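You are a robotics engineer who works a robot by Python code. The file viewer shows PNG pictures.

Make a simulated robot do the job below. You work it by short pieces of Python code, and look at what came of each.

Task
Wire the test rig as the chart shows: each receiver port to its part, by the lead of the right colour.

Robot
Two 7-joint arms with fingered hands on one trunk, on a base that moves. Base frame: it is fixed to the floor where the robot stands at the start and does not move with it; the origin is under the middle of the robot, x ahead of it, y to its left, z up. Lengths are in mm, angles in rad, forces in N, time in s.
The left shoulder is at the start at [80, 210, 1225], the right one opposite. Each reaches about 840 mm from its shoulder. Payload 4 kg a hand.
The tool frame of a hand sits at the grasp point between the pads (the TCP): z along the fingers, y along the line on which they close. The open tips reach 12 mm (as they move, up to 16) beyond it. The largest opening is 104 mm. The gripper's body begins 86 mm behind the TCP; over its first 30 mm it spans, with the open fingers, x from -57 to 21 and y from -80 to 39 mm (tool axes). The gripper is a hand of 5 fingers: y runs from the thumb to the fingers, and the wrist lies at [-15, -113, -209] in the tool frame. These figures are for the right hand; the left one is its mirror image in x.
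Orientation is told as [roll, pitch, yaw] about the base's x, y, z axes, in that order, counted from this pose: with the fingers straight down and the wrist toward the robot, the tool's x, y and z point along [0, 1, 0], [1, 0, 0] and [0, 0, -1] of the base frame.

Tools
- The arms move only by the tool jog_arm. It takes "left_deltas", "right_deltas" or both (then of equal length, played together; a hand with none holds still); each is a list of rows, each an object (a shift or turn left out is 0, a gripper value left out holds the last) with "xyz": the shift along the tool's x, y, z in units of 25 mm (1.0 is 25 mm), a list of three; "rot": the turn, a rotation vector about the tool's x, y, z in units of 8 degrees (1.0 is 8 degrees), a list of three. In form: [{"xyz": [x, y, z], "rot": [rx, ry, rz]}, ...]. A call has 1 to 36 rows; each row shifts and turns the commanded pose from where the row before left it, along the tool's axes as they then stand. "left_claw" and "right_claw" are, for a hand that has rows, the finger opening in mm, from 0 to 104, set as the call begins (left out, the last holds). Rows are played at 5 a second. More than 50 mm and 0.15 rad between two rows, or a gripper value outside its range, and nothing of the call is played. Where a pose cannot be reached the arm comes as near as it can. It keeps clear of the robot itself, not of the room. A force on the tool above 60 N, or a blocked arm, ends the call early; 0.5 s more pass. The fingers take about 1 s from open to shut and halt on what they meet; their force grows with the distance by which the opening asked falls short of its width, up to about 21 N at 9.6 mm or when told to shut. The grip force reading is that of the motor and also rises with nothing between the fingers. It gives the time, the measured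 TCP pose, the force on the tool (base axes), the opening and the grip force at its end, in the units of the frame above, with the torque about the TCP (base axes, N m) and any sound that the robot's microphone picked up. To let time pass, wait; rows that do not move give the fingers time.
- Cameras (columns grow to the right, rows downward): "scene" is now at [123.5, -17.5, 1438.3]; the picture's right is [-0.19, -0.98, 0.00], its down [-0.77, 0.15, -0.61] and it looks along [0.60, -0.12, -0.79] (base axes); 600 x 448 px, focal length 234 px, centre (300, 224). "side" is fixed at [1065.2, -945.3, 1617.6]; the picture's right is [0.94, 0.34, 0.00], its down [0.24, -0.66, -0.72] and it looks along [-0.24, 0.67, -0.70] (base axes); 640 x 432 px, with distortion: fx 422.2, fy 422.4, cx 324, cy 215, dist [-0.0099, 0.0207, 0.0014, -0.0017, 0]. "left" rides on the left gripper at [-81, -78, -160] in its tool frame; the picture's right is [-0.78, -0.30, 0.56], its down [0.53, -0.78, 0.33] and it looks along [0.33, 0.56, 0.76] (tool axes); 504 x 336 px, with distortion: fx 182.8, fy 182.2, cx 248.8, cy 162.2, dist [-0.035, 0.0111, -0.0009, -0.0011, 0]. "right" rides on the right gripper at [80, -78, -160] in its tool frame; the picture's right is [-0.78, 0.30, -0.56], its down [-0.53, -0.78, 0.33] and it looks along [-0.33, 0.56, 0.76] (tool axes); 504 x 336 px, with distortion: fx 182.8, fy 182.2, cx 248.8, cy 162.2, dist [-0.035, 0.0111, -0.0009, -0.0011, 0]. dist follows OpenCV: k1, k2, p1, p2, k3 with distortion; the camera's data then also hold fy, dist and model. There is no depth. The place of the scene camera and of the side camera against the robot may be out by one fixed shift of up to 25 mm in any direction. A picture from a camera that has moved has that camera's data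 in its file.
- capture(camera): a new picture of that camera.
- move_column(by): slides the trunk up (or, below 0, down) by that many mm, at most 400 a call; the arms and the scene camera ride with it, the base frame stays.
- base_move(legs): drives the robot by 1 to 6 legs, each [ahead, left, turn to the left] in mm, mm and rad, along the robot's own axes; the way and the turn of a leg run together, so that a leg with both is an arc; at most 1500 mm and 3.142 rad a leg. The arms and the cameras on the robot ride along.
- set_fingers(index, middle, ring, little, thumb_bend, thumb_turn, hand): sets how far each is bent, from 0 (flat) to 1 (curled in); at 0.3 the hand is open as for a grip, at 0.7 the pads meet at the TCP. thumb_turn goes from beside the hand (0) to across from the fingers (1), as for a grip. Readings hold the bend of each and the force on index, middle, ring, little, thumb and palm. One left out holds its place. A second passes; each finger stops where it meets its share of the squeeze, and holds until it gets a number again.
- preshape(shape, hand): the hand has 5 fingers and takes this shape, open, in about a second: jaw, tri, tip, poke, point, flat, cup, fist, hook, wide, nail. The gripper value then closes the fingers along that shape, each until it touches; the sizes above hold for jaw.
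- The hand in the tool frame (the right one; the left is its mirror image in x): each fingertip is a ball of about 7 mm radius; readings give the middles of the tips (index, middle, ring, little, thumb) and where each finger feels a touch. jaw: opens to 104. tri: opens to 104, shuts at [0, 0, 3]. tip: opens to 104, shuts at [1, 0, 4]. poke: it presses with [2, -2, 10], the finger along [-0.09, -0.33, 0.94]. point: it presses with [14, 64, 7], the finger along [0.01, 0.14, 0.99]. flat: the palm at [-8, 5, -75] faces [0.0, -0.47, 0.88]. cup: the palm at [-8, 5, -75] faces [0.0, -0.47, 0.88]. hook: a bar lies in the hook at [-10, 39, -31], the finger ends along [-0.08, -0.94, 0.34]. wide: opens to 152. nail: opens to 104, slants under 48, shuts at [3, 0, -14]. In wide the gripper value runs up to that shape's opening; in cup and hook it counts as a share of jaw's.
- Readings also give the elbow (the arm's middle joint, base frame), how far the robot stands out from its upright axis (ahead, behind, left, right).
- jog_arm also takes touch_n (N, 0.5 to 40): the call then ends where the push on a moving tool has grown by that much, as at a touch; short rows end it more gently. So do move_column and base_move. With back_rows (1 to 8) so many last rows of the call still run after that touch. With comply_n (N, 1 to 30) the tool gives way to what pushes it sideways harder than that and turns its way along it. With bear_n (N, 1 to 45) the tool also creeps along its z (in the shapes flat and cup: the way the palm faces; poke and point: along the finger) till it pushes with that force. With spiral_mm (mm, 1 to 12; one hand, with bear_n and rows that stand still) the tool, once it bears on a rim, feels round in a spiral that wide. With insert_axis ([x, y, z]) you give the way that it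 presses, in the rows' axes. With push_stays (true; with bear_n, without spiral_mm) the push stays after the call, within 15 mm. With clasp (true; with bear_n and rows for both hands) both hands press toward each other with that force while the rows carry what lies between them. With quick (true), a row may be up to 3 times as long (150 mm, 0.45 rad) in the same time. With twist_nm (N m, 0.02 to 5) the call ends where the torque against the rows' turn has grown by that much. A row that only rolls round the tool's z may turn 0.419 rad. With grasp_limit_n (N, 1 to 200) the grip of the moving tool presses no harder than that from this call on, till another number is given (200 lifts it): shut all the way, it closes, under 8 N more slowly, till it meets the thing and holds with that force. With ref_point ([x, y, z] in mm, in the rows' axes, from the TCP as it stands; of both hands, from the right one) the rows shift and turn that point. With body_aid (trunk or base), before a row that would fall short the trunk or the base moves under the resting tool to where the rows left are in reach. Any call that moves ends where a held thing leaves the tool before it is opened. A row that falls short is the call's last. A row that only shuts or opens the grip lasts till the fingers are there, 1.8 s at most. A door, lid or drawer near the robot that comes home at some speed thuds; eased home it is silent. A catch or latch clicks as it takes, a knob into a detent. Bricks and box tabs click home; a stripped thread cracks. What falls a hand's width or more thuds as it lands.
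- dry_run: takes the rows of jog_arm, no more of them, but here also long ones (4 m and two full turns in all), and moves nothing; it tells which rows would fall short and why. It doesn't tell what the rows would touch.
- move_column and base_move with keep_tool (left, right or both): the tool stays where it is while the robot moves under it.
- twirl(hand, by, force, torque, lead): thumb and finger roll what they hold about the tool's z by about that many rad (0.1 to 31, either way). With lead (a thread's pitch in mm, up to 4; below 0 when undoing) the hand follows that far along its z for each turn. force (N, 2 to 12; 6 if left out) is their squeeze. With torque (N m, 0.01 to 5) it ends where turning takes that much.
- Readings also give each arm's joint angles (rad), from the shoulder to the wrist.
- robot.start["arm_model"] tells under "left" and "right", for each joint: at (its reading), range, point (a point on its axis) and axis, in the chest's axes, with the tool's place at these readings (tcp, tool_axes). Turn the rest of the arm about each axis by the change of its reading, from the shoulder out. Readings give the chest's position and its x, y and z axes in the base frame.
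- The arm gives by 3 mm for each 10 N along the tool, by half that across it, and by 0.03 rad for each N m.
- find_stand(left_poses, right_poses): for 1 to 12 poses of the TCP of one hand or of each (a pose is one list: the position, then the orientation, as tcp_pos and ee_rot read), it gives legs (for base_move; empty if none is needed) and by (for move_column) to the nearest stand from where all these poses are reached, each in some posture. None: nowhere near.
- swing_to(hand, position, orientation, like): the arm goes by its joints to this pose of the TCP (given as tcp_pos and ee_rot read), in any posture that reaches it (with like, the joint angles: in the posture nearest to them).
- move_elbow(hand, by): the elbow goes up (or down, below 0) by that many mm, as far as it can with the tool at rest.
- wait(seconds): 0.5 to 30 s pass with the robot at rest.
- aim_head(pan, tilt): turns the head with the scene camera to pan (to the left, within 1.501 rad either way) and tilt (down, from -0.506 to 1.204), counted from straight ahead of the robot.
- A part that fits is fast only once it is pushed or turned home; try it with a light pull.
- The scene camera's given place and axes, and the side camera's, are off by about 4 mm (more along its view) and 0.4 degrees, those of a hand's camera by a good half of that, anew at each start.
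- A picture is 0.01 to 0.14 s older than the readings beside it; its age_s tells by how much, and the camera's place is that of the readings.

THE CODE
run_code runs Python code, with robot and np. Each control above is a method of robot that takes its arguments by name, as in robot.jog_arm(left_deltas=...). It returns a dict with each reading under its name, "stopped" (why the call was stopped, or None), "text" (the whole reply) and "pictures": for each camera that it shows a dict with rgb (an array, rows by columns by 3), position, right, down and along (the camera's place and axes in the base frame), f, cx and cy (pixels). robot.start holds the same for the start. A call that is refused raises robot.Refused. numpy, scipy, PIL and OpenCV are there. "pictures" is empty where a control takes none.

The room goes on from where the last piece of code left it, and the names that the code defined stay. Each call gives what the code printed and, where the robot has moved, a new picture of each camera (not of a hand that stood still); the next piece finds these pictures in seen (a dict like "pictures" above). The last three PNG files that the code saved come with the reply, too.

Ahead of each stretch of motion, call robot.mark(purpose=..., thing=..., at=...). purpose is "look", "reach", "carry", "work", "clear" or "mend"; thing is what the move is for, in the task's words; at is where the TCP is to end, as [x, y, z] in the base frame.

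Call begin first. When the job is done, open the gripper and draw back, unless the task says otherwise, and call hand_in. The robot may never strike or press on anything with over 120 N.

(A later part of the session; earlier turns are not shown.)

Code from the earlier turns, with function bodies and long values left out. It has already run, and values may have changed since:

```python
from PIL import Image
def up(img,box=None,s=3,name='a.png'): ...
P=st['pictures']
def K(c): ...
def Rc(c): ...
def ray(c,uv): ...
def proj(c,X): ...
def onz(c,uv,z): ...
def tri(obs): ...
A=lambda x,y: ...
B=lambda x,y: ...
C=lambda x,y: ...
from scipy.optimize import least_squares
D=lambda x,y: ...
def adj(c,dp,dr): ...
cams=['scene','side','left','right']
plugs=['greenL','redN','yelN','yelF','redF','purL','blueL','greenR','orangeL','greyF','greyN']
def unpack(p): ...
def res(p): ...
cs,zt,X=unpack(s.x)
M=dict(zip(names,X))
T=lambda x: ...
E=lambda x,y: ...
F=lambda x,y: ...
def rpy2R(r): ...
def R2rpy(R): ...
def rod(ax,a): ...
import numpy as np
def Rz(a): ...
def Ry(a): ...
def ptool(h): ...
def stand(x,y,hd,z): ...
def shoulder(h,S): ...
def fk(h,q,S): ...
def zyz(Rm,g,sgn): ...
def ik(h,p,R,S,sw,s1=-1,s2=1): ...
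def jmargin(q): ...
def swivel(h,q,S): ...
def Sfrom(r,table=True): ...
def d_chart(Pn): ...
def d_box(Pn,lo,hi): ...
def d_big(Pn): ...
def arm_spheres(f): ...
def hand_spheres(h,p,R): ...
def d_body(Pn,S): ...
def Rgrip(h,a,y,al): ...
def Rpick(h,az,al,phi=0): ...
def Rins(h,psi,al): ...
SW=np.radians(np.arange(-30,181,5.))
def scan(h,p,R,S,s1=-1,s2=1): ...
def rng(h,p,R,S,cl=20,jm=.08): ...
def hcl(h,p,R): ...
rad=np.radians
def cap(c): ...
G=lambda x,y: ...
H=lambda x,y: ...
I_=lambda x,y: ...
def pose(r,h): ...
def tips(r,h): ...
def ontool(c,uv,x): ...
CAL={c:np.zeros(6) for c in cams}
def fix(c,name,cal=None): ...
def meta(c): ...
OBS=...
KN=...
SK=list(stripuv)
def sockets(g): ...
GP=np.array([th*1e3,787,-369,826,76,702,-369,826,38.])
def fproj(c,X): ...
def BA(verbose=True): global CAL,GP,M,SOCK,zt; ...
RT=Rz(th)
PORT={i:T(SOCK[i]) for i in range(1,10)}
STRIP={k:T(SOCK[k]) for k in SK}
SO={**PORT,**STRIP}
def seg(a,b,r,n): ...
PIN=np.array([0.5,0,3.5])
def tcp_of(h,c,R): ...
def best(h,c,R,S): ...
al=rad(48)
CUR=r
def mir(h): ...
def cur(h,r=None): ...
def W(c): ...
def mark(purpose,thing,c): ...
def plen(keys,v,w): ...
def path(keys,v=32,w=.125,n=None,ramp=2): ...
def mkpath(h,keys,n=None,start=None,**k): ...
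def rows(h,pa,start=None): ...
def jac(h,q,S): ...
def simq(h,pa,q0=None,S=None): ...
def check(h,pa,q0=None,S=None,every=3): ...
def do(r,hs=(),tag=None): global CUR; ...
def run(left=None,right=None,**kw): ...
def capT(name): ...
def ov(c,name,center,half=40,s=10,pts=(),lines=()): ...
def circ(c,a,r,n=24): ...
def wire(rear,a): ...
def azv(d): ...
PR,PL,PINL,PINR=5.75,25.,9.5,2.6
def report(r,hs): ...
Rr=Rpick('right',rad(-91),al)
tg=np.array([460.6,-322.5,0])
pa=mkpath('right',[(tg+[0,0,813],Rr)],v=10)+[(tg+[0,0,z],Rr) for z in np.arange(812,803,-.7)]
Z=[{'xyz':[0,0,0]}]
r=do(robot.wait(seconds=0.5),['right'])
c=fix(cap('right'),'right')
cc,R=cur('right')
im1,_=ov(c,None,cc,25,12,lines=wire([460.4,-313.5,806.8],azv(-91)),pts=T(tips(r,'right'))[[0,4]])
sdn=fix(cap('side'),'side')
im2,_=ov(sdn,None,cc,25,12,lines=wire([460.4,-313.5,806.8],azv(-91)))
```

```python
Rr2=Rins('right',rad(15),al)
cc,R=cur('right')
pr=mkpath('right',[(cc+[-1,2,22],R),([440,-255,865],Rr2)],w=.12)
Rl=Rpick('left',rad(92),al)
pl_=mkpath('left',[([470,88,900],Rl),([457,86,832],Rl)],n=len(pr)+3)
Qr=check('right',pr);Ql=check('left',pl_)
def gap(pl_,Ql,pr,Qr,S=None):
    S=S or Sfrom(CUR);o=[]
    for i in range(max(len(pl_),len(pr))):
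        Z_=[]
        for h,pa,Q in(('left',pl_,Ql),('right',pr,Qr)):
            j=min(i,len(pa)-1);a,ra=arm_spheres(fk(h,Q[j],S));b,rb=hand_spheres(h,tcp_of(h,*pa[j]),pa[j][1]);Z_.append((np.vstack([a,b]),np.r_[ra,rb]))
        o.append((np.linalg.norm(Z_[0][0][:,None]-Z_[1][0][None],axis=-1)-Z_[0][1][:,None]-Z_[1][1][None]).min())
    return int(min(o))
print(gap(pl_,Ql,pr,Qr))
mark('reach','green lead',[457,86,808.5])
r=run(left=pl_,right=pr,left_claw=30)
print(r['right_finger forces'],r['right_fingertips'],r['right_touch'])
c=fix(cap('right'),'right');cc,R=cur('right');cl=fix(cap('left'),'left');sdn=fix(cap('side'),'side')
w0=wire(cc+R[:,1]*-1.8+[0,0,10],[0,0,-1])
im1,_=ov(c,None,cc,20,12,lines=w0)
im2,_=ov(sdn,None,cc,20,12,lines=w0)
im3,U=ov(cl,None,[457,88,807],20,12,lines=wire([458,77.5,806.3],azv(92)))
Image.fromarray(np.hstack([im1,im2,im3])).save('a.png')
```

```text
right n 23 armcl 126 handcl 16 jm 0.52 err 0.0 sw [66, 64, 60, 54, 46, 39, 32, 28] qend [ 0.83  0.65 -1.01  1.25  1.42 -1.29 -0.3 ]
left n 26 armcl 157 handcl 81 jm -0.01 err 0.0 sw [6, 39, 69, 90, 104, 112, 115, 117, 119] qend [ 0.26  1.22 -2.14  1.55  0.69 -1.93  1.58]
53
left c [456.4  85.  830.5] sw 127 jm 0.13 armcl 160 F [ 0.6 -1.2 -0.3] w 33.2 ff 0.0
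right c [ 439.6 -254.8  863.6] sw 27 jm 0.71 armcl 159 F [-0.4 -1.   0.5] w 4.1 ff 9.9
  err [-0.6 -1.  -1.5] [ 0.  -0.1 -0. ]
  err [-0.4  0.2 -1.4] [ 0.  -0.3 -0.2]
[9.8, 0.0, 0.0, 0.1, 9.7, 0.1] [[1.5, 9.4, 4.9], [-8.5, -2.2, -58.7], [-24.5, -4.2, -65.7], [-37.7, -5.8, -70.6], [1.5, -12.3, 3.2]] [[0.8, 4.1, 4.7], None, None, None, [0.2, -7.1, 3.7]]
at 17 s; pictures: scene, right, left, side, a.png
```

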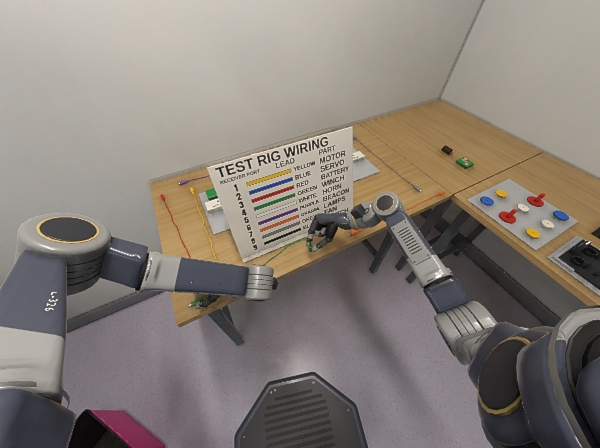

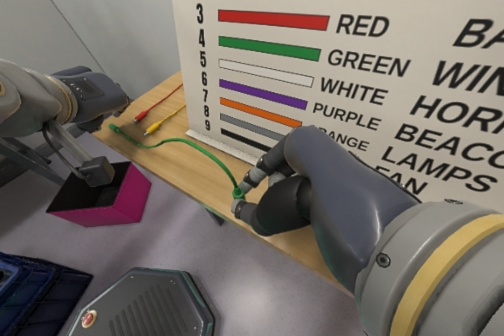

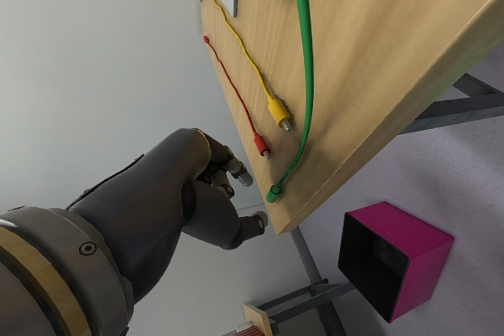

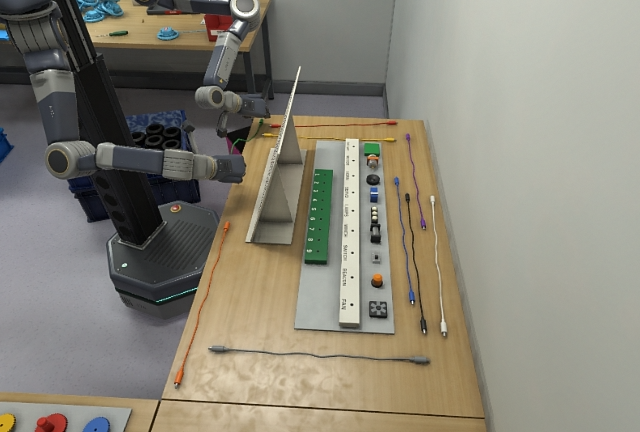

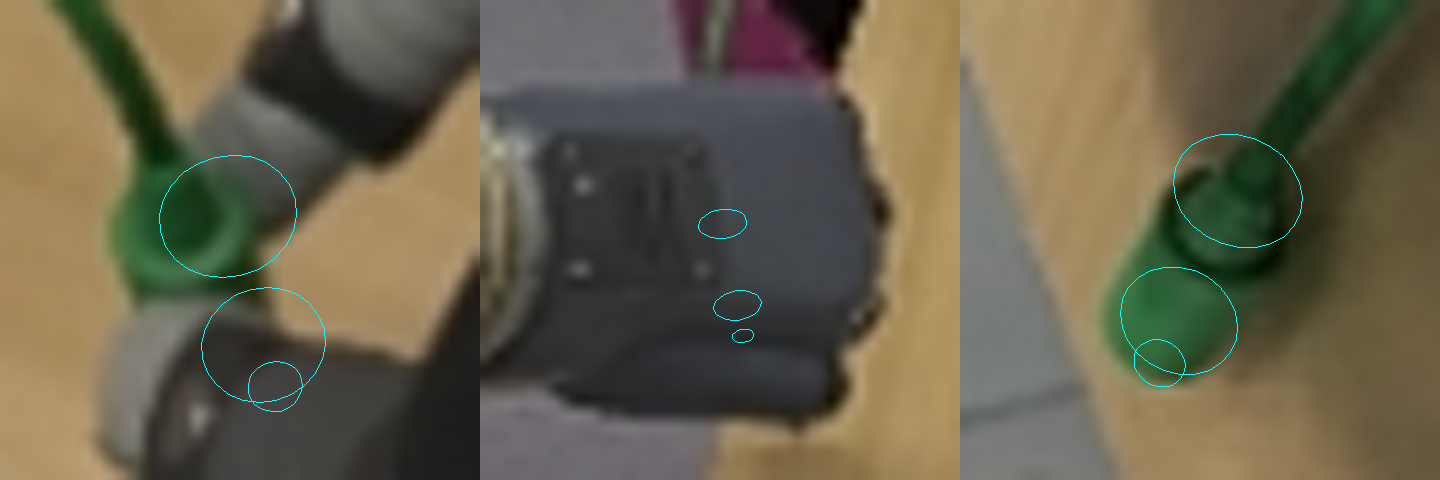

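```python
scn=fix(cap('scene'),'scene')
im1,U1=ov(scn,None,cc,20,16,lines=w0)
im2,U2=ov(c,None,cc+[0,30,10],40,8,lines=w0)
Image.fromarray(np.hstack([im1,im2])).save('a.png')
print(cc,T(scn['position']))
```

```text
[ 439.62 -254.82  863.63] [ 121.33  -49.16 1444.37]
at 17 s; pictures: a.png
```

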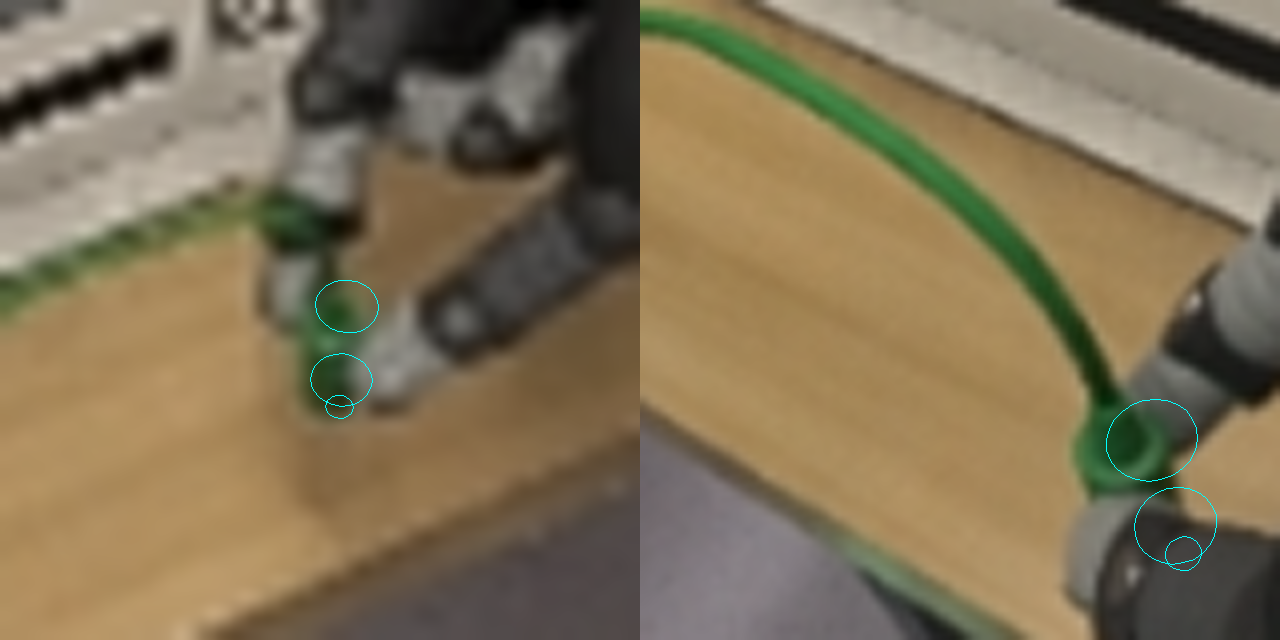

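```python
ZP=806.3
a=T(onz(cl,U(266,222),ZP));b=T(onz(cl,U(205,326),ZP));print(a,b,np.degrees(np.arctan2(*(b-a)[1::-1])))
print(r['left_fingertips'],proj(cl,tips(r,'left')[[0,4]]))
up(cl['rgb'],(215,155,295,245),8,'a.png')
```

```text
[457.44  82.6  806.3 ] [458.37 106.64 806.3 ] 87.80071539639354
[[0.0, 22.0, 2.7], [9.0, -3.1, -46.6], [25.6, -7.9, -55.3], [35.9, -7.9, -61.5], [-0.4, -22.8, 4.2]] [[247.44 178.64]
 [262.07 216.43]]
at 17 s; pictures: a.png
```

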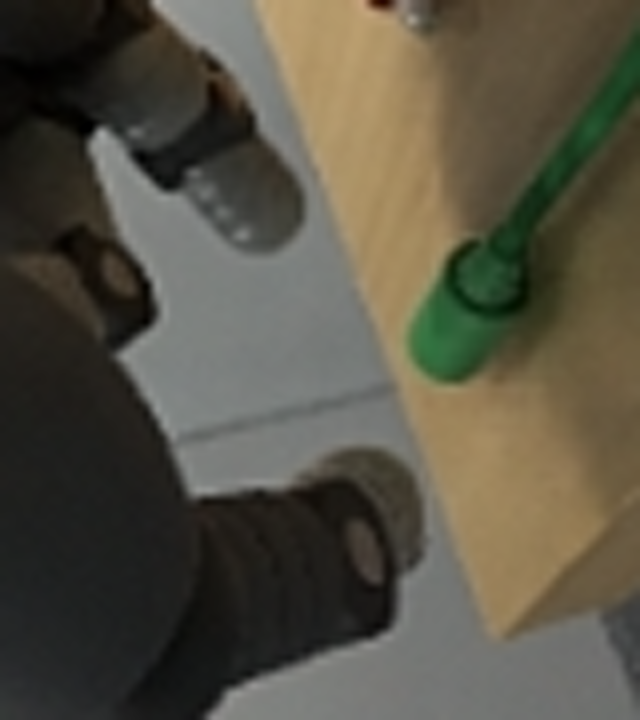

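```python
def look(name):
    c0=cap(name);c=fix(c0,name);c['raw']=meta(c0);c['name']=name;return c
def refix(c):
    c2=fix(c['raw'],c['name']);c2['rgb']=c['rgb'];c2['raw']=c['raw'];c2['name']=c['name'];return c2
cl=look('left');cr=look('right')
J=lambda x,y:(215+(x+.5)/8-.5,155+(y+.5)/8-.5)
tl=tips(CUR,'left')
KN+=[(tl[0],'left',cl['raw'],J(256,204),.5),(tl[4],'left',cl['raw'],J(364,508),.8)]
OBS+=[('tablecornerFL','left',cl['raw'],np.array(J(497,640)),.5)]
ZTOBS=[(800,.5)]
up(cr['rgb'],(90,60,210,160),8,'a.png');up(cl['rgb'],(195,20,315,170),7,'b.png')
```

```text
at 17 s; pictures: a.png, b.png
```

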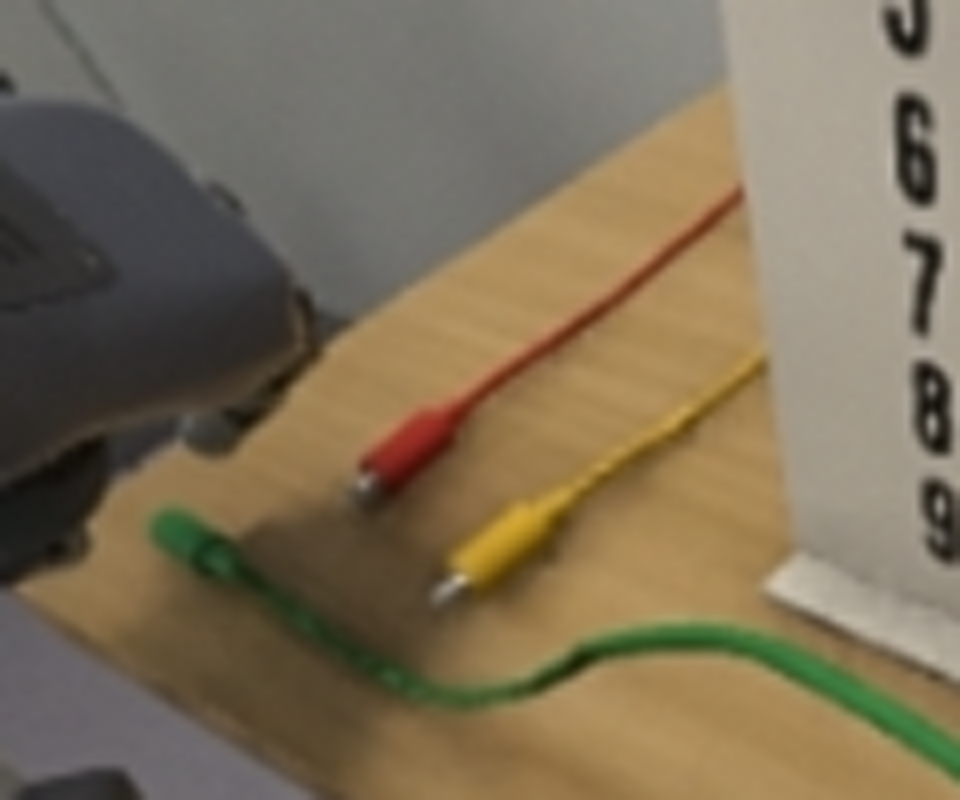

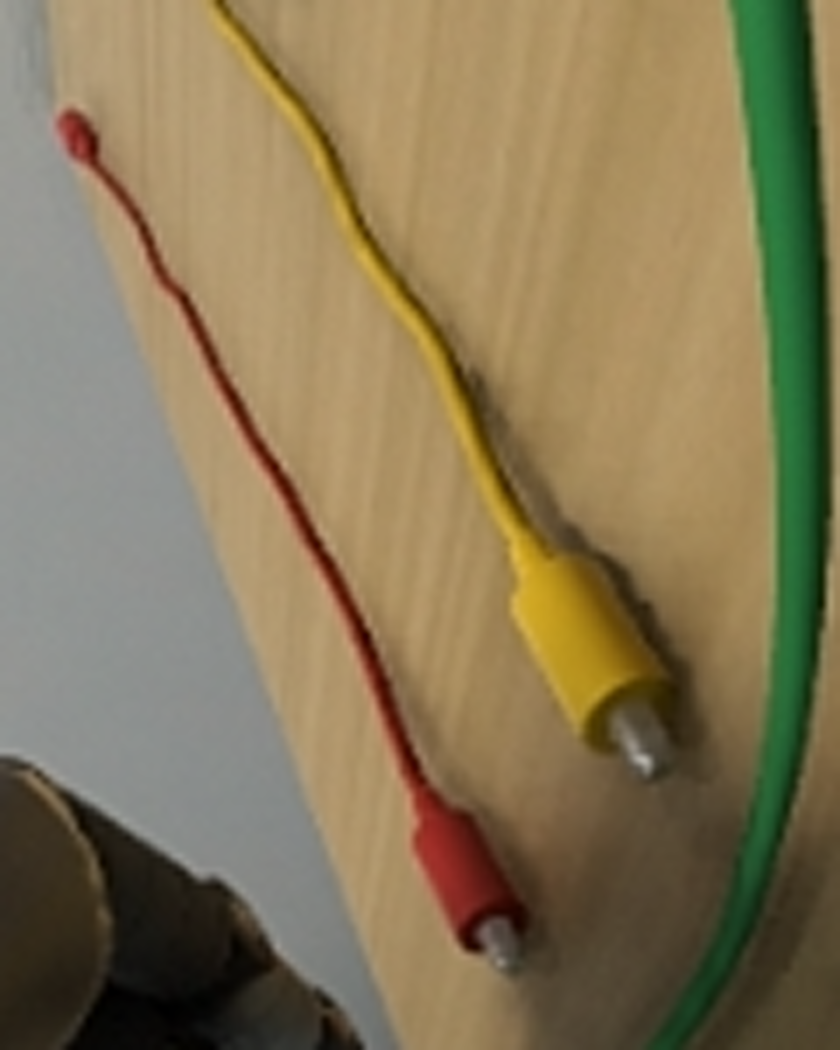

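```python
def Zf(x0,y0,s): return lambda x,y:np.array([x0+(x+.5)/s-.5,y0+(y+.5)/s-.5])
fa=Zf(90,60,8);fb=Zf(195,20,7)
OBS+=[('redN','right',cr['raw'],fa(406,451),.4),('yelN','right',cr['raw'],fa(499,546),.4),('chartBL','right',cr['raw'],fa(764,586),.5),
('redN','left',cl['raw'],fb(467,880),.6),('yelN','left',cl['raw'],fb(590,650),.7),('redF','left',cl['raw'],fb(76,134),.4),
('yelNtip','left',cl['raw'],fb(650,768),.5),('yelNtip','right',cr['raw'],fa(438,598),.4),('yelNtip','left',meta(P['left']),np.array(C(728,887)),.4),
('redNtip','left',cl['raw'],fb(510,965),.5),('redNtip','right',cr['raw'],fa(358,491),.4),('redNtip','left',meta(P['left']),np.array(C(602,945)),.4),
('gLrear','left',cl['raw'],J(487,278),.3),('gLrear','right',cr['raw'],fa(214,555),.4),('gLfront','left',cl['raw'],J(447,345),.3),('gLfront','right',cr['raw'],fa(172,529),.4)]
plugs+=['gLrear','gLfront']
import inspect
ZPL=5.6
def BA(verbose=True):
    global CAL,GP,zt,M,SOCK,PORT,STRIP,SO
    free=[n for n in dict.fromkeys(o[0] for o in OBS) if n not in SK and not isinstance(n,int)]
    X0=np.array([M[n] if n in M else tri([(fix(o[2],o[1]),o[3]) for o in OBS if o[0]==n])[0] for n in free])
    def un(p): return {c:p[6*i:6*i+6] for i,c in enumerate(cams)},p[24:33],p[33],dict(zip(free,p[34:].reshape(-1,3)))
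    def res(p):
        cal,g,z,Xs=un(p);Xs.update(sockets(g));r=[];cache={}
        def fc(c,m):
            k=(c,tuple(m['position']),tuple(m['along']))
            if k not in cache: cache[k]=fix(m,c,cal)
            return cache[k]
        for n,c,m,uv,s in OBS: r+=list((fproj(fc(c,m),Xs[n])-uv)/s)
        for X,c,m,uv,s in KN: r+=list((fproj(fc(c,m),X)-uv)/s)
        for n in plugs: r.append((Xs[n][2]-z-ZPL)/.5)
        r.append((Xs['tablecornerFL'][2]-z)/.7);r.append((g[3]-g[7])/1.5);r.append((g[2]-g[6])/1.)
        for v,s in ZTOBS: r.append((z-v)/s)
        for n,X,s in SOBS: r+=list((Xs[n]-X)/s)
        for c in cams:
            q=cal[c]
            r+=list(q[:3]/(14 if c in('scene','side') else 1.7))+list(q[3:]/(5 if c in('scene','side') else 3))
        r+=list((cal['scene'][:3]-cal['side'][:3])/5)
        return np.array(r)
    p0=np.r_[np.concatenate([CAL[c] for c in cams]),GP,zt,X0.ravel()]
    s=least_squares(res,p0,loss='soft_l1',max_nfev=20)
    CAL,GP,zt,Xs=un(s.x);M.update(Xs);SOCK=sockets(GP)
    PORT={i:T(SOCK[i]) for i in range(1,10)};STRIP={k:T(SOCK[k]) for k in SK};SO={**PORT,**STRIP}
    if verbose: print('cost',round(s.cost,1),'n',len(s.fun),'zt',round(zt,1),'rig',GP,'\n',{k:v.round(1).tolist() for k,v in CAL.items()})
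    return s
SOBS=[]
s=BA()
for n in ['gLrear','gLfront','redN','redNtip','yelN','yelNtip']: print(n,T(M[n]))
print(SO[1],SO[9],SO['BATTERY'],SO['FAN'])
```

```text
cost 42.1 n 250 zt 800.3 rig [ 292.2   790.18 -368.84  824.51   76.17  704.13 -368.85  824.49   38.04] 
 {'scene': [7.3, 4.5, 6.5, -5.6, -5.0, 0.4], 'side': [7.8, 2.0, 8.4, -0.2, -3.6, 4.1], 'left': [2.6, -2.3, 4.8, 3.6, 0.8, -4.7], 'right': [1.3, 3.2, 4.0, 3.7, -4.7, 0.5]}
gLrear [458.01  82.18 805.93]
gLfront [458.9  105.4  805.98]
redN [510.82  69.8  805.87]
redNtip [490.72  66.58 806.31]
yelN [495.58   9.1  806.07]
yelNtip [474.85   8.92 807.04]
[ 704.13 -216.68  824.49] [ 704.13 -521.02  824.49] [790.18 -64.16 824.51] [ 790.18 -673.53  824.51]
at 17 s; pictures: none, as the robot has not moved
```

```python
def down_and_pinch(h,tg,R,z=808.4,rows_=7):
    tg=np.array([tg[0],tg[1],z])
    pa=mkpath(h,[(tg+[0,0,6],R),(tg,R)],v=5.5,ramp=2)
    r=run(**{h:pa},touch_n=4)
    r=do(robot.jog_arm(**{h+'_deltas':Z*rows_,h+'_claw':0}),[h])
    print(r[h+'_finger forces'],np.array(r[h+'_fingertips'])[[0,4]].tolist(),r[h+'_touch'][::4])
    return r
Rl=Rpick('left',rad(88),al)
r=down_and_pinch('left',[458.8,91],Rl)
cl=look('left');cr=look('right');cc,R=cur('left')
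w0=wire([458,82,805.9],azv(88))
im1,_=ov(cl,None,cc,20,12,lines=w0);im2,_=ov(cr,None,cc,20,12,lines=w0);im3,_=ov(look('side'),None,cc,20,12,lines=w0)
Image.fromarray(np.hstack([im1,im2,im3])).save('a.png')
```

```text
left c [457.1  91.2 809.5] sw 130 jm 0.19 armcl 142 F [-1.3  0.8 -0.5] w 33.2 ff 0.1
  err [-1.7  0.2  1.1] [ 0.2 -0.   0.2]
left c [458.3  91.1 811.2] sw 130 jm 0.19 armcl 143 F [ 0.9 -0.7  3.8] w 8.2 ff 20.7
[15.1, 0.1, 0.1, 0.0, 14.7, 0.0] [[-0.7, 8.8, 3.0], [0.6, -8.6, 1.7]] [[-1.8, 4.7, 4.5], [-1.9, -4.7, 5.0]]
at 22 s; pictures: scene, left, side, a.png
```

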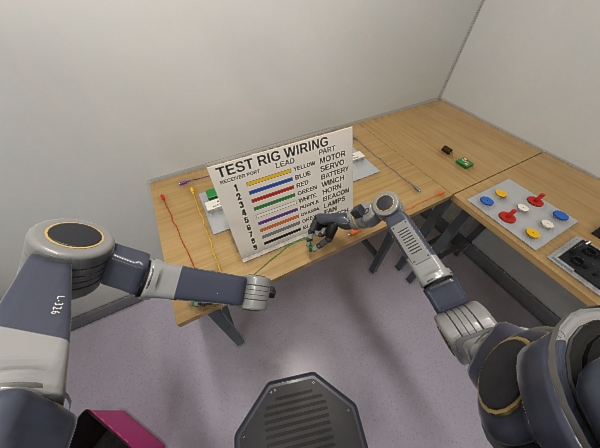

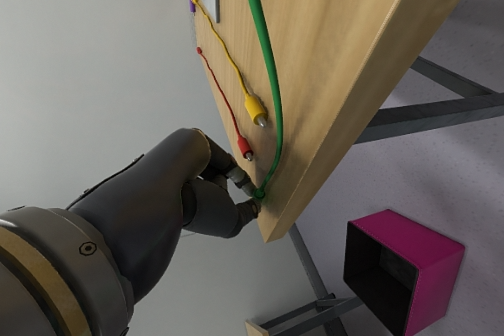

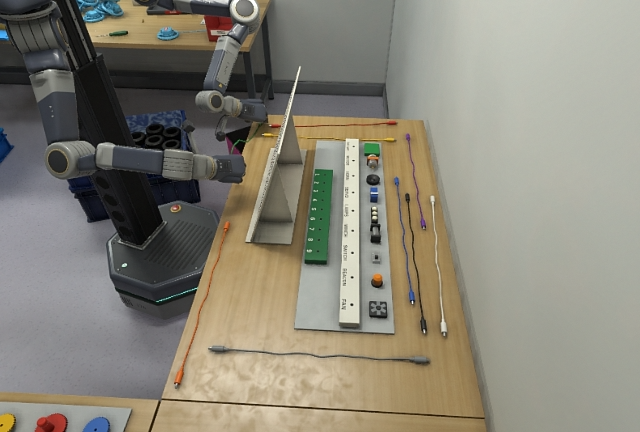

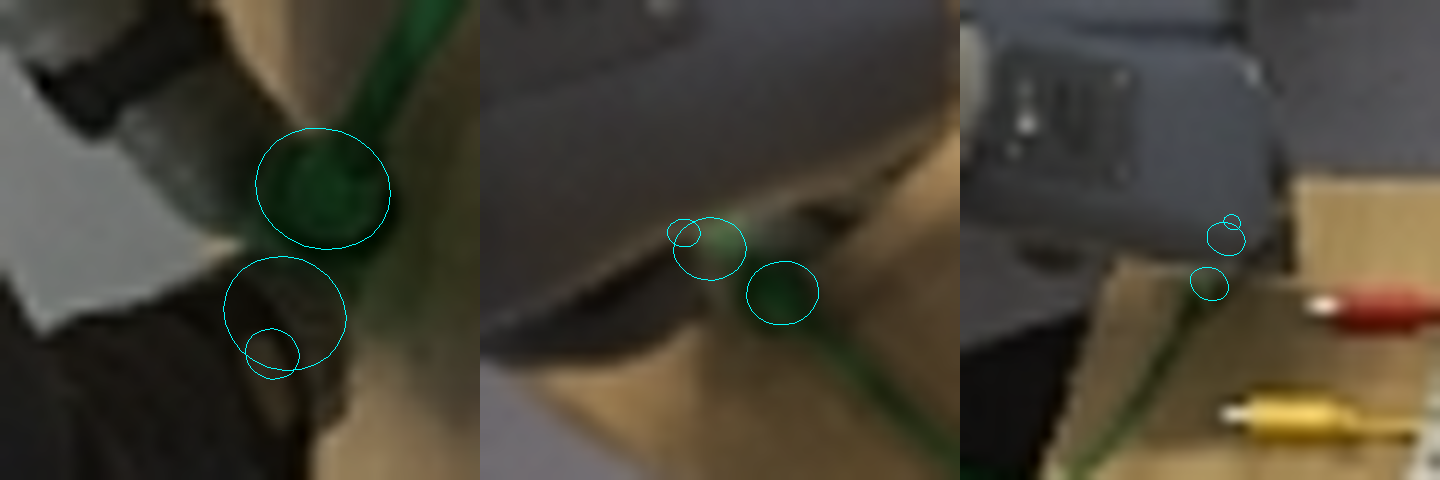

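```python
mark('mend','green lead',[458.8,91,806.5])
r=do(robot.jog_arm(left_deltas=Z*3,left_claw=24),['left'])
print(np.array(r['left_fingertips'])[[0,4]].tolist(),T(tips(r,'left'))[[0,4]])
cc,R=cur('left')
pa=[(np.array([458.5,91,z]),Rl) for z in np.arange(cc[2]-.7,802,-.7)]
r=run(left=pa,touch_n=2.5)
print(r['left_finger forces'],T(tips(r,'left'))[[0,4]],r['left_touch'])
cl=look('left');cr=look('right');cc,R=cur('left')
im1,_=ov(cl,None,cc,20,12,lines=w0);im2,_=ov(cr,None,cc,20,12,lines=w0)
Image.fromarray(np.hstack([im1,im2])).save('a.png')
```

```text
left c [457.1  91.5 809. ] sw 129 jm 0.19 armcl 142 F [-0.5  0.2  0.5] w 25.0 ff 0.0
[[-0.6, 18.2, 3.4], [0.1, -20.2, 2.9]] [[475.33  90.74 808.97]
 [436.96  92.11 809.86]]
left c [458.7  90.9 808.7] sw 129 jm 0.2 armcl 140 F [0.1 0.2 2.4] w 22.1 ff 0.0
NOTE stopped in row 7 (left hand): the force on the tool changed by as much as was asked; the commanded pose now lies on the row's line, as far along as the tool got ["stopped in row 7 (left hand): the force on the tool changed by as much as was asked; the commanded pose now lies on the row's line, as far along as the tool got"]
  err [ 0.2 -0.1  6. ] [0.2 0.  0.1]
[1.1, 0.0, 0.0, 0.0, 0.5, 0.1] [[476.93  90.16 808.67]
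 [438.56  91.53 809.56]] [[-2.2, 22.1, 12.7], None, None, None, [-2.4, -23.0, 12.2]]
at 26 s; pictures: scene, left, side, a.png
```

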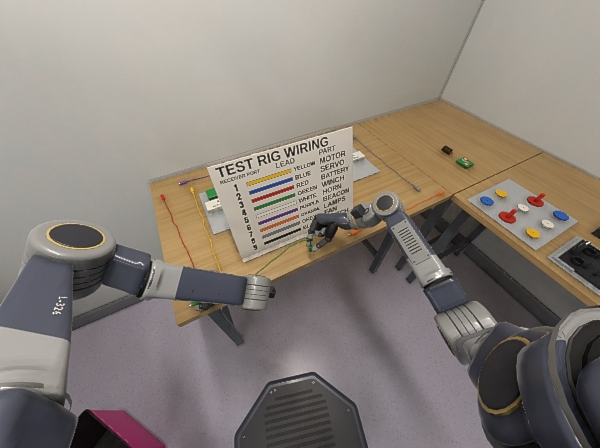

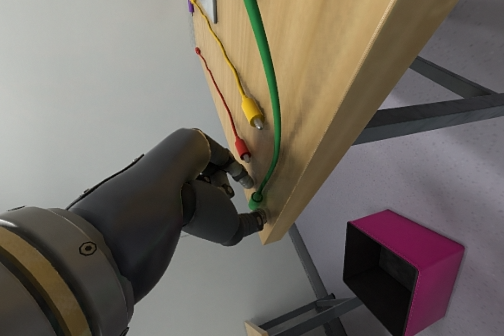

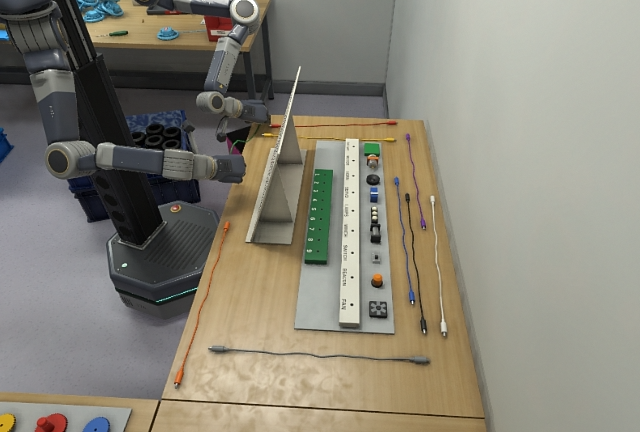

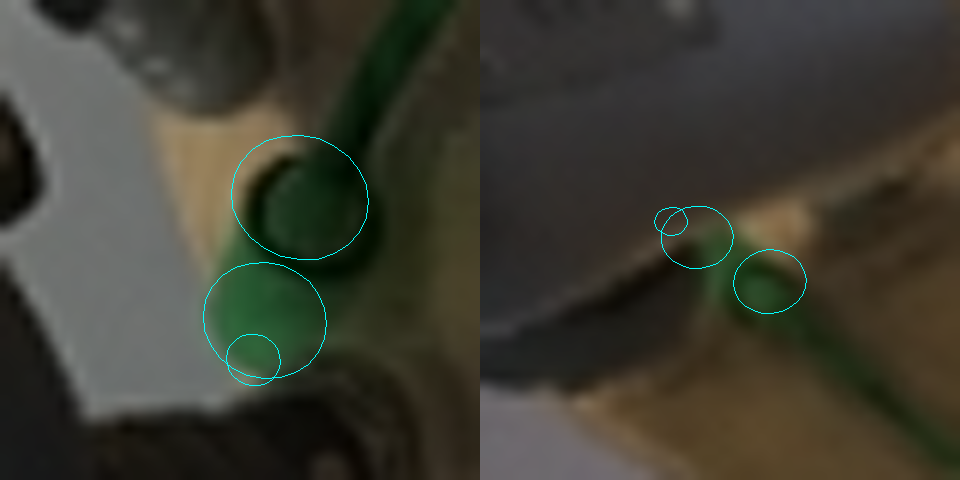

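```python
cc,R=cur('left')
dn=lambda R,d:{'xyz':(R.T@np.array([0,0,-d])/25).tolist()}
r=do(robot.jog_arm(left_deltas=[dn(R,.4)]*3+Z*4,left_claw=0),['left'])
h='left';print(r[h+'_finger forces'],np.array(r[h+'_fingertips'])[[0,4]].tolist(),r[h+'_touch'][::4],T(tips(r,'left'))[[0,4]])
```

```text
left c [460.1  90.7 808.6] sw 129 jm 0.2 armcl 139 F [ 0.8 -0.5  7.1] w 5.6 ff 21.0
[22.7, 0.0, 0.0, 0.0, 19.2, 0.1] [[-0.9, 10.4, 3.6], [0.5, -9.3, 1.7]] [[-1.7, 7.9, 6.8], [-1.0, -5.6, 3.2]] [[470.45  90.19 808.27]
 [450.74  90.35 810.49]]
at 28 s; pictures: scene, left, side
```

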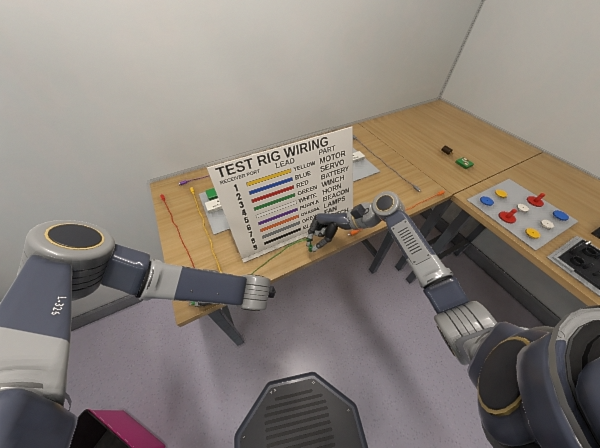

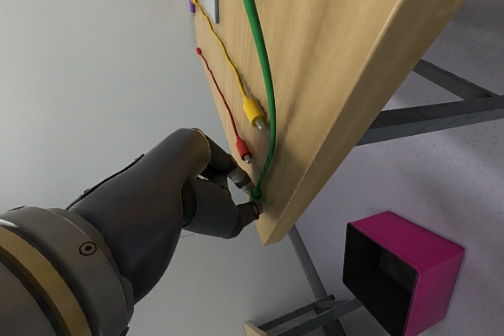

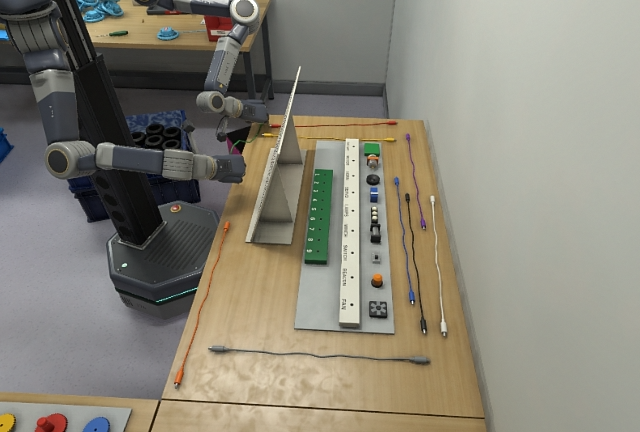

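```python
Rl2=Rins('left',rad(15),al)
cc,R=cur('left')
pl_=mkpath('left',[(cc+[0,-2,20],R),([430,0,900],Rl2)],w=.12)
Q=check('left',pl_)
mark('carry','green lead',[430,0,900])
r=run(left=pl_)
h='left';print(r[h+'_finger forces'],np.array(r[h+'_fingertips'])[[0,4]].tolist(),r[h+'_touch'][::4])
cl=look('left');cr=look('right');cL,RL=cur('left');cR,RR=cur('right')
wl=wire(cL+[0,0,9],[0,0,-1]);wr=wire(cR+RR[:,1]*-1.5+[0,0,10],[0,0,-1])
im=[ov(cl,None,cL,18,10,lines=wl)[0],ov(cr,None,cL,18,10,lines=wl)[0],ov(cr,None,cR,18,10,lines=wr)[0],ov(cl,None,cR,18,10,lines=wr)[0]]
Image.fromarray(np.hstack(im)).save('a.png')
```

```text
left n 22 armcl 145 handcl 81 jm 0.15 err 0.0 sw [129, 127, 123, 118, 111, 102, 90, 84] qend [ 1.36  1.3  -2.19  2.02  0.48 -0.28  1.6 ]
left c [430.7  -0.1 897.3] sw 84 jm 0.36 armcl 208 F [ 0.1 -0.8 -0.3] w 6.5 ff 9.5
  err [ 0.7 -0.1 -2.7] [-0.1 -0.1 -0.3]
[7.9, 0.0, 0.0, 0.1, 8.5, 0.0] [[-0.9, 9.4, 4.1], [-1.1, -13.0, 2.8]] [[-2.0, 5.8, 5.4], [-1.4, -7.1, 3.6]]
at 33 s; pictures: scene, left, side, a.png
```

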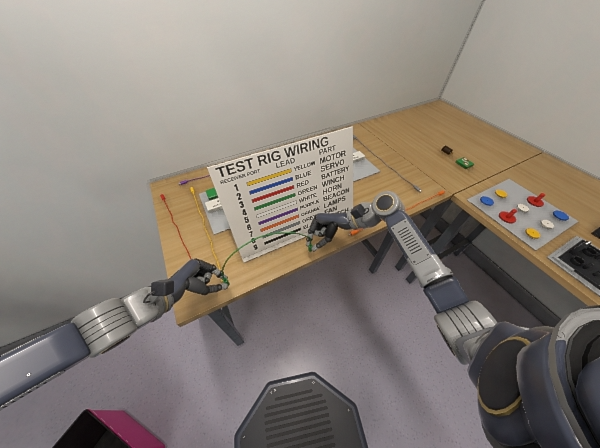

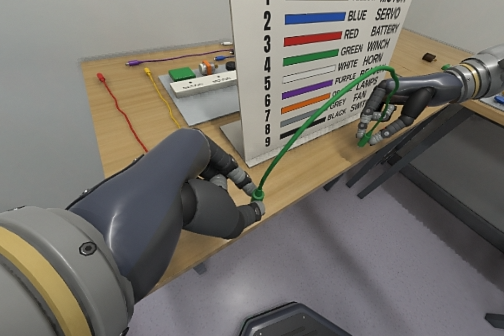

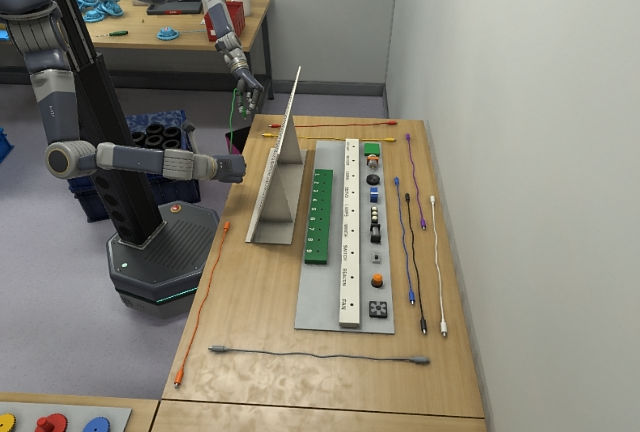

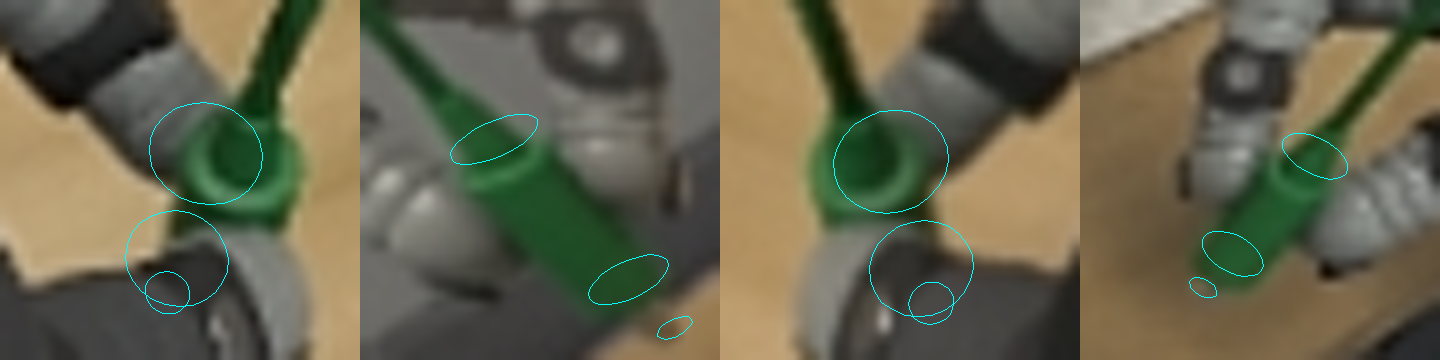

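```python
def fitplug(obs,h,prior=.8,r=None):
    """obs: (cam, uv, s along the axis from the rear face, sigma). Returns rear, axis in table frame"""
    r=r or CUR;cc,R=cur(h,r);p=tcp_of(h,cc,R)
    tc=r[h+'_touch'];mid=p+R@((np.array(tc[0])+np.array(tc[4]))/2)
    def un(x):
        a=np.array([x[3],x[4],-1.]);return x[:3],a/np.linalg.norm(a)
    def res(x):
        e,a=un(x);o=[]
        for c,uv,s_,sg in obs: o+=list((fproj(c,RT@(e+a*s_))-uv)/sg)
        d=mid-e;o+=list((d-a*(a@d))/prior);o.append((a@d-10)/4)
        return np.array(o)
    s=least_squares(res,np.r_[cc+[0,0,10],0,0]);e,a=un(s.x)
    at=R.T@a*mir(h)
    print(h,'rear-c',(e-cc).round(1),'a',a.round(3),'tip-c',(e+a*(PL+PINL)-cc).round(1),'alpha',np.degrees(np.arctan2(at[2],-at[0])).round(1),'ay',np.degrees(np.arcsin(at[1])).round(1),'grip s',(a@(mid-e)).round(1),'res',s.fun.round(1))
    return e,a
Us=[ov(cl,None,cL,18,10)[1],ov(cr,None,cL,18,10)[1],ov(cr,None,cR,18,10)[1],ov(cl,None,cR,18,10)[1]]
eL,aL=fitplug([(cl,Us[0](243,163),0,.3),(cr,Us[1](143,160),0,.4),(cr,Us[1](257,292),PL,.5)],'left')
eR,aR=fitplug([(cr,Us[2](147,168),0,.3),(cl,Us[3](222,170),0,.4),(cl,Us[3](148,268),PL,.5)],'right')
wl=wire(eL,aL);wr=wire(eR,aR);scn=look('scene');sdn=look('side')
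im=[ov(cl,None,cL,18,10,lines=wl)[0],ov(cr,None,cL-[0,0,8],18,10,lines=wl)[0],ov(scn,None,cL,18,10,lines=wl)[0],ov(sdn,None,cL,18,10,lines=wl)[0]]
im2=[ov(cr,None,cR,18,10,lines=wr)[0],ov(cl,None,cR-[0,0,8],18,10,lines=wr)[0],ov(scn,None,cR,18,10,lines=wr)[0],ov(cl,None,cR-[0,0,8],18,10)[0]]
Image.fromarray(np.vstack([np.hstack(im),np.hstack(im2)])).save('a.png')
```

```text
left rear-c [-2.  -3.3  7.3] a [ 0.01  0.2  -0.98] tip-c [ -1.8   3.7 -26.5] alpha 36.6 ay -2.8 grip s 7.5 res [-0.5 -0.5 -0.3  0.8  0.  -0.5  1.2  0.6  0.1 -0.6]
right rear-c [-2.2  2.2  7.6] a [ 0.01 -0.1  -0.99] tip-c [ -2.   -1.2 -26.8] alpha 42.6 ay -1.2 grip s 8.3 res [ 0.5 -0.4 -0.   0.7 -0.2 -0.8  1.8 -0.6  0.1 -0.4]
at 33 s; pictures: a.png
```

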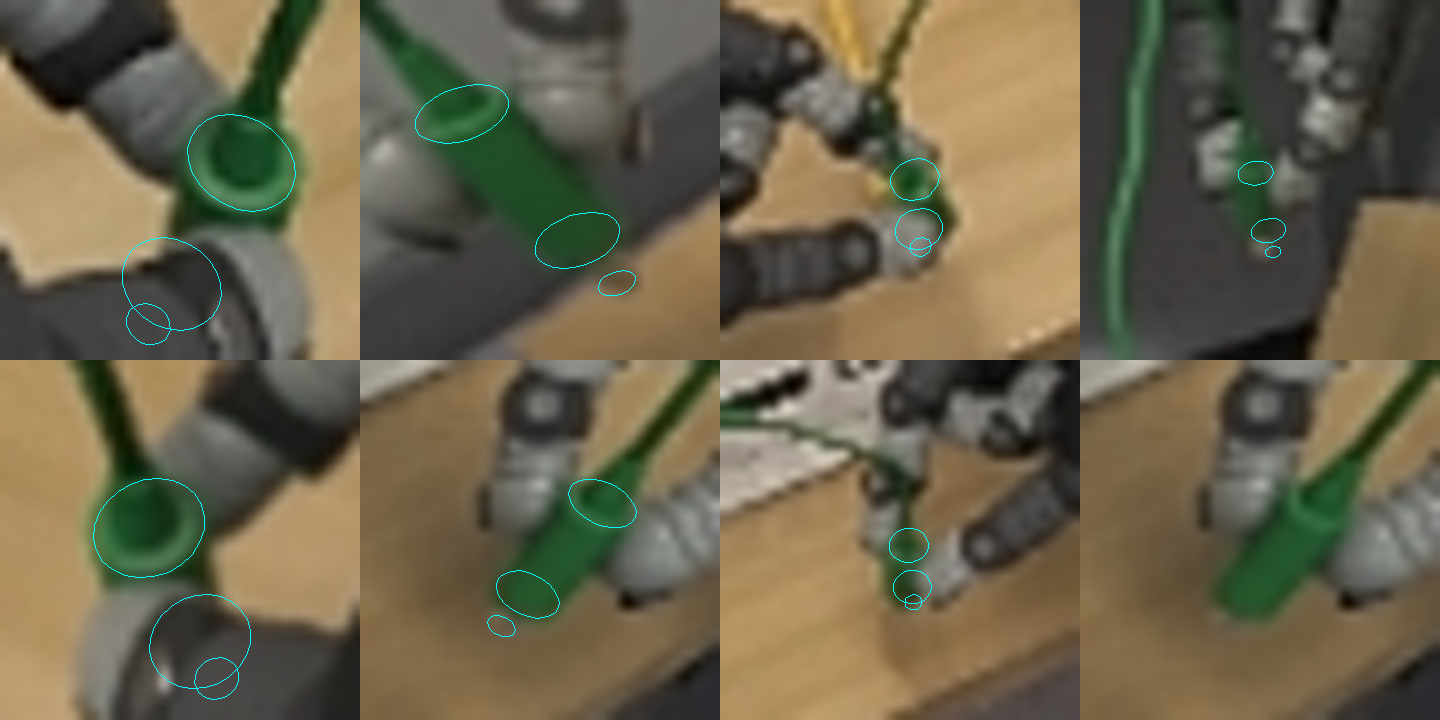

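```python
def fitplug(obs,h,a0=48,sa=2,r=None,cable=None,s0=9,quiet=False):
    r=r or CUR;cc,R=cur(h,r);p=tcp_of(h,cc,R);m=mir(h)
    ft=np.array(r[h+'_fingertips']);ymid=(ft[0,1]+ft[4,1])/2+.4
    def un(x): return p+R@x[:3],R@(np.array([-np.cos(x[3])*np.cos(x[4]),np.sin(x[4]),np.sin(x[3])*np.cos(x[4])])*m)
    def res(x):
        e,a=un(x);o=[]
        for c,uv,s_,sg in obs: o+=list((fproj(c,RT@(e+a*s_))-uv)/sg)
        if cable:
            c,uv=cable;u0=fproj(c,RT@e);d=fproj(c,RT@(e-10*a))-u0;d/=np.linalg.norm(d);o.append((d[0]*(uv-u0)[1]-d[1]*(uv-u0)[0])/.25)
        sg_=a@(cc-e);g=R.T@(e+a*sg_-p)
        o+=[(g[1]-ymid)/.6,(sg_-s0)/2.5,(np.degrees(x[3])-a0)/sa,np.degrees(x[4])/3]
        return np.array(o)
    at=np.array([-np.cos(rad(a0)),0,np.sin(rad(a0))])*m
    s=least_squares(res,np.r_[PIN*m-at*9,rad(a0),0]);e,a=un(s.x)
    GR[h]=(R.T@(e-cc),R.T@a)
    if not quiet: print(h,'alpha %.1f ay %.1f s %.1f'%(np.degrees(s.x[3]),np.degrees(s.x[4]),a@(cc-e)),'tip-c',(e+a*(PL+PINL)-cc).round(1),'rear(tool)',s.x[:3].round(1),'res',s.fun.round(1))
    return e,a
GR={}
eL,aL=fitplug([(cl,Us[0](243,163),0,.3),(cr,Us[1](143,160),0,.5),(cr,Us[1](257,292),PL,.7)],'left',cable=(cl,np.array(Us[0](258,105))))
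eR,aR=fitplug([(cr,Us[2](147,168),0,.3),(cl,Us[3](222,170),0,.5),(cl,Us[3](148,268),PL,.7)],'right',cable=(cr,np.array(Us[2](130,110))))
def bs(h,c,R,S):
    o=scan(h,tcp_of(h,c,R),R,S)
    if o is None: return 'far'
    q,c_,j=o;ok=(c_>25)&(j>.1)
    return '%d..%d'%(np.degrees(SW[ok][0]).round(),np.degrees(SW[ok][-1]).round()) if ok.any() else 'none'
up18=np.array([0,0,18])
tests=[('left',SO[i]+up18,Rins('left',rad(58),al)) for i in(1,4,6)]+[('right',SO[k]+up18,Rins('right',rad(35),al)) for k in('HORN','SERVO','WINCH','BEACON')]+[('right',SO[k]+up18,Rins('right',rad(55),al)) for k in(7,9)]
tests+=[('left',[920,118,808],Rpick('left',0,al)),('left',[520,69,808],Rpick('left',rad(180),rad(140))),('left',[922,-215,808],Rpick('left',rad(90),al)),('left',[976,25,808],Rpick('left',rad(90),al)),('right',[928,-622,808],Rpick('right',rad(-90),al)),('right',[982,-383,808],Rpick('right',rad(-90),al)),('right',[990,-700,808],Rpick('right',rad(-90),al))]
print('P1 P4 P6 | HORN SERVO WINCH BEACON | P7 P9 | redF redN blueL purL blueR purR whiteR')
for S_ in [(430,-330,0,1300),(430,-330,0,1350),(430,-330,0,1400),(400,-330,0,1350),(440,-280,0,1350),(440,-370,0,1350)]:
    S=stand(*S_);print(S_,*[bs(*t,S) for t in tests])
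```

```text
left alpha 46.9 ay -2.1 s 7.8 tip-c [ -3.2  -2.2 -26.7] rear(tool) [-8.4 -1.3  0.1] res [-0.5 -0.6 -1.2  0.1  1.1  1.4 -0.2 -0.3 -0.5 -0.5 -0.7]
right alpha 47.7 ay -0.4 s 7.9 tip-c [ -2.4   1.8 -26.6] rear(tool) [ 7.7 -1.7 -0.6] res [ 0.2 -0.5  0.3  0.4 -0.8  0.   0.  -0.9 -0.4 -0.2 -0.1]
P1 P4 P6 | HORN SERVO WINCH BEACON | P7 P9 | redF redN blueL purL blueR purR whiteR
(430, -330, 0, 1300) 45..105 80..110 90..135 60..140 35..125 -15..90 -30..85 20..100 -10..95 none far 105..155 70..125 35..130 95..160 15..125
(430, -330, 0, 1350) 50..100 85..110 95..115 65..140 35..125 -15..90 -30..80 10..95 -25..90 none far 105..155 75..125 35..130 far 15..125
(430, -330, 0, 1400) 55..100 90..105 95..135 70..140 40..125 -20..85 -30..80 -20..95 -30..90 far far 110..165 80..125 40..130 far 20..130
(400, -330, 0, 1350) 50..100 95..105 100..110 65..140 40..125 -20..90 -30..85 -15..100 -25..95 far far 115..155 85..130 40..130 far 20..130
(440, -280, 0, 1350) 35..105 75..110 90..140 70..125 45..95 -10..85 -30..80 15..90 -15..90 none far 110..165 60..130 45..120 95..160 25..120
(440, -370, 0, 1350) 55..95 90..105 95..110 55..145 30..130 -20..90 -30..85 25..100 -30..90 far far 100..150 80..120 30..135 far 10..130
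at 33 s; pictures: none, as the robot has not moved
```

```python
SM=stand(440,-290,0,1325)
Sn=Sfrom(CUR);Su=(Sn[0]+[0,0,100],Sn[1])
def via(Sa,Sb,c,R): # pose rigidly carried from stand Sa to Sb
    return Sb[0]+Sb[1]@(Sa[1].T@(np.array(c,float)-Sa[0])),Sb[1]@Sa[1].T@R
carry={'left':([760,-290,1160],Rins('left',rad(45),al)),'right':([810,-470,1160],Rins('right',rad(35),al))}
goal={'left':(SO[4]+[0,0,50],Rins('left',rad(58),al)),'right':(SO['WINCH']+[0,0,50],Rins('right',rad(35),al))}
PA={};QQ={}
for h in('left','right'):
    s0=via(Sn,Su,*cur(h));k=via(SM,Su,*carry[h])
    PA[h]=mkpath(h,[k],start=s0,n=12);QQ[h]=check(h,PA[h],S=Su)
print(gap(PA['left'],QQ['left'],PA['right'],QQ['right'],Su))
for h in('left','right'):
    q=QQ[h][-1];print(best(h,np.array(carry[h][0]),carry[h][1],SM),fk(h,q,SM)['el'])
    pa=mkpath(h,[goal[h]],start=(np.array(carry[h][0],float),carry[h][1]));Q=check(h,pa,q,SM,every=2)
    for sw in(60,80,100):
        q=ik(h,tcp_of(h,*carry[h]),carry[h][1],SM,np.array([rad(sw)]))[0];print(sw,fk(h,q,SM)['el'],end=' ');Q=check(h,pa,q,SM,every=4)
```

```text
left n 12 armcl 288 handcl 128 jm -0.01 err 0.0 sw [97, 119, 137, 134] qend [ 0.77  2.17 -2.09  2.07  0.36  0.41  2.26]
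right n 12 armcl 198 handcl 84 jm 0.25 err 0.0 sw [25, 25, 27, 30] qend [ 1.16  0.79 -0.85  1.85  1.66 -1.76  0.14]
146
+[30..115 c190] -[30..125 c190] [ 679.     99.85 1503.35]
left n 12 armcl 87 handcl 56 jm 0.02 err 0.0 sw [132, 129, 127, 125, 124, 124] qend [ 0.48  1.2  -2.43  1.54  0.04  0.28  1.81]
60 [ 661.2   141.24 1181.27] left n 12 armcl 10 handcl 56 jm 0.5 err 0.0 sw [59, 61, 62] qend [ 1.04  0.58 -1.97  1.54  1.5  -0.87 -0.37]
80 [ 669.29  173.   1268.43] left n 12 armcl 38 handcl 56 jm 0.49 err 0.0 sw [80, 80, 79] qend [ 0.89  0.77 -2.08  1.54  1.72 -0.66 -0.38]
100 [ 675.33  173.   1361.36] left n 12 armcl 59 handcl 56 jm 0.39 err 0.0 sw [101, 98, 93] qend [ 0.77  0.91 -2.17  1.54  1.97 -0.5  -0.46]
+[25..105 c190] -[95..125 c190] [ 585.16 -692.11 1103.99]
right n 11 armcl 34 handcl 114 jm 0.25 err 0.0 sw [29, 21, 11, 1, -6, -8] qend [ 1.52  0.15 -1.2   1.43  1.07 -1.6  -0.72]
60 [ 546.85 -770.55 1197.28] right n 11 armcl 128 handcl 114 jm 0.28 err 0.0 sw [52, 40, 35] qend [ 1.58  0.64 -1.84  1.43  1.64 -1.12 -0.61]
80 [ 537.3  -796.59 1280.03] right n 11 armcl 150 handcl 114 jm 0.39 err 0.0 sw [73, 62, 55] qend [ 1.46  0.86 -2.03  1.43  1.94 -0.89 -0.67]
100 [ 542.64 -796.59 1367.15] right n 11 armcl 159 handcl 114 jm 0.3 err 0.0 sw [93, 82, 74] qend [ 1.33  1.04 -2.19  1.43  2.29 -0.71 -0.82]
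at 33 s; pictures: none, as the robot has not moved
```

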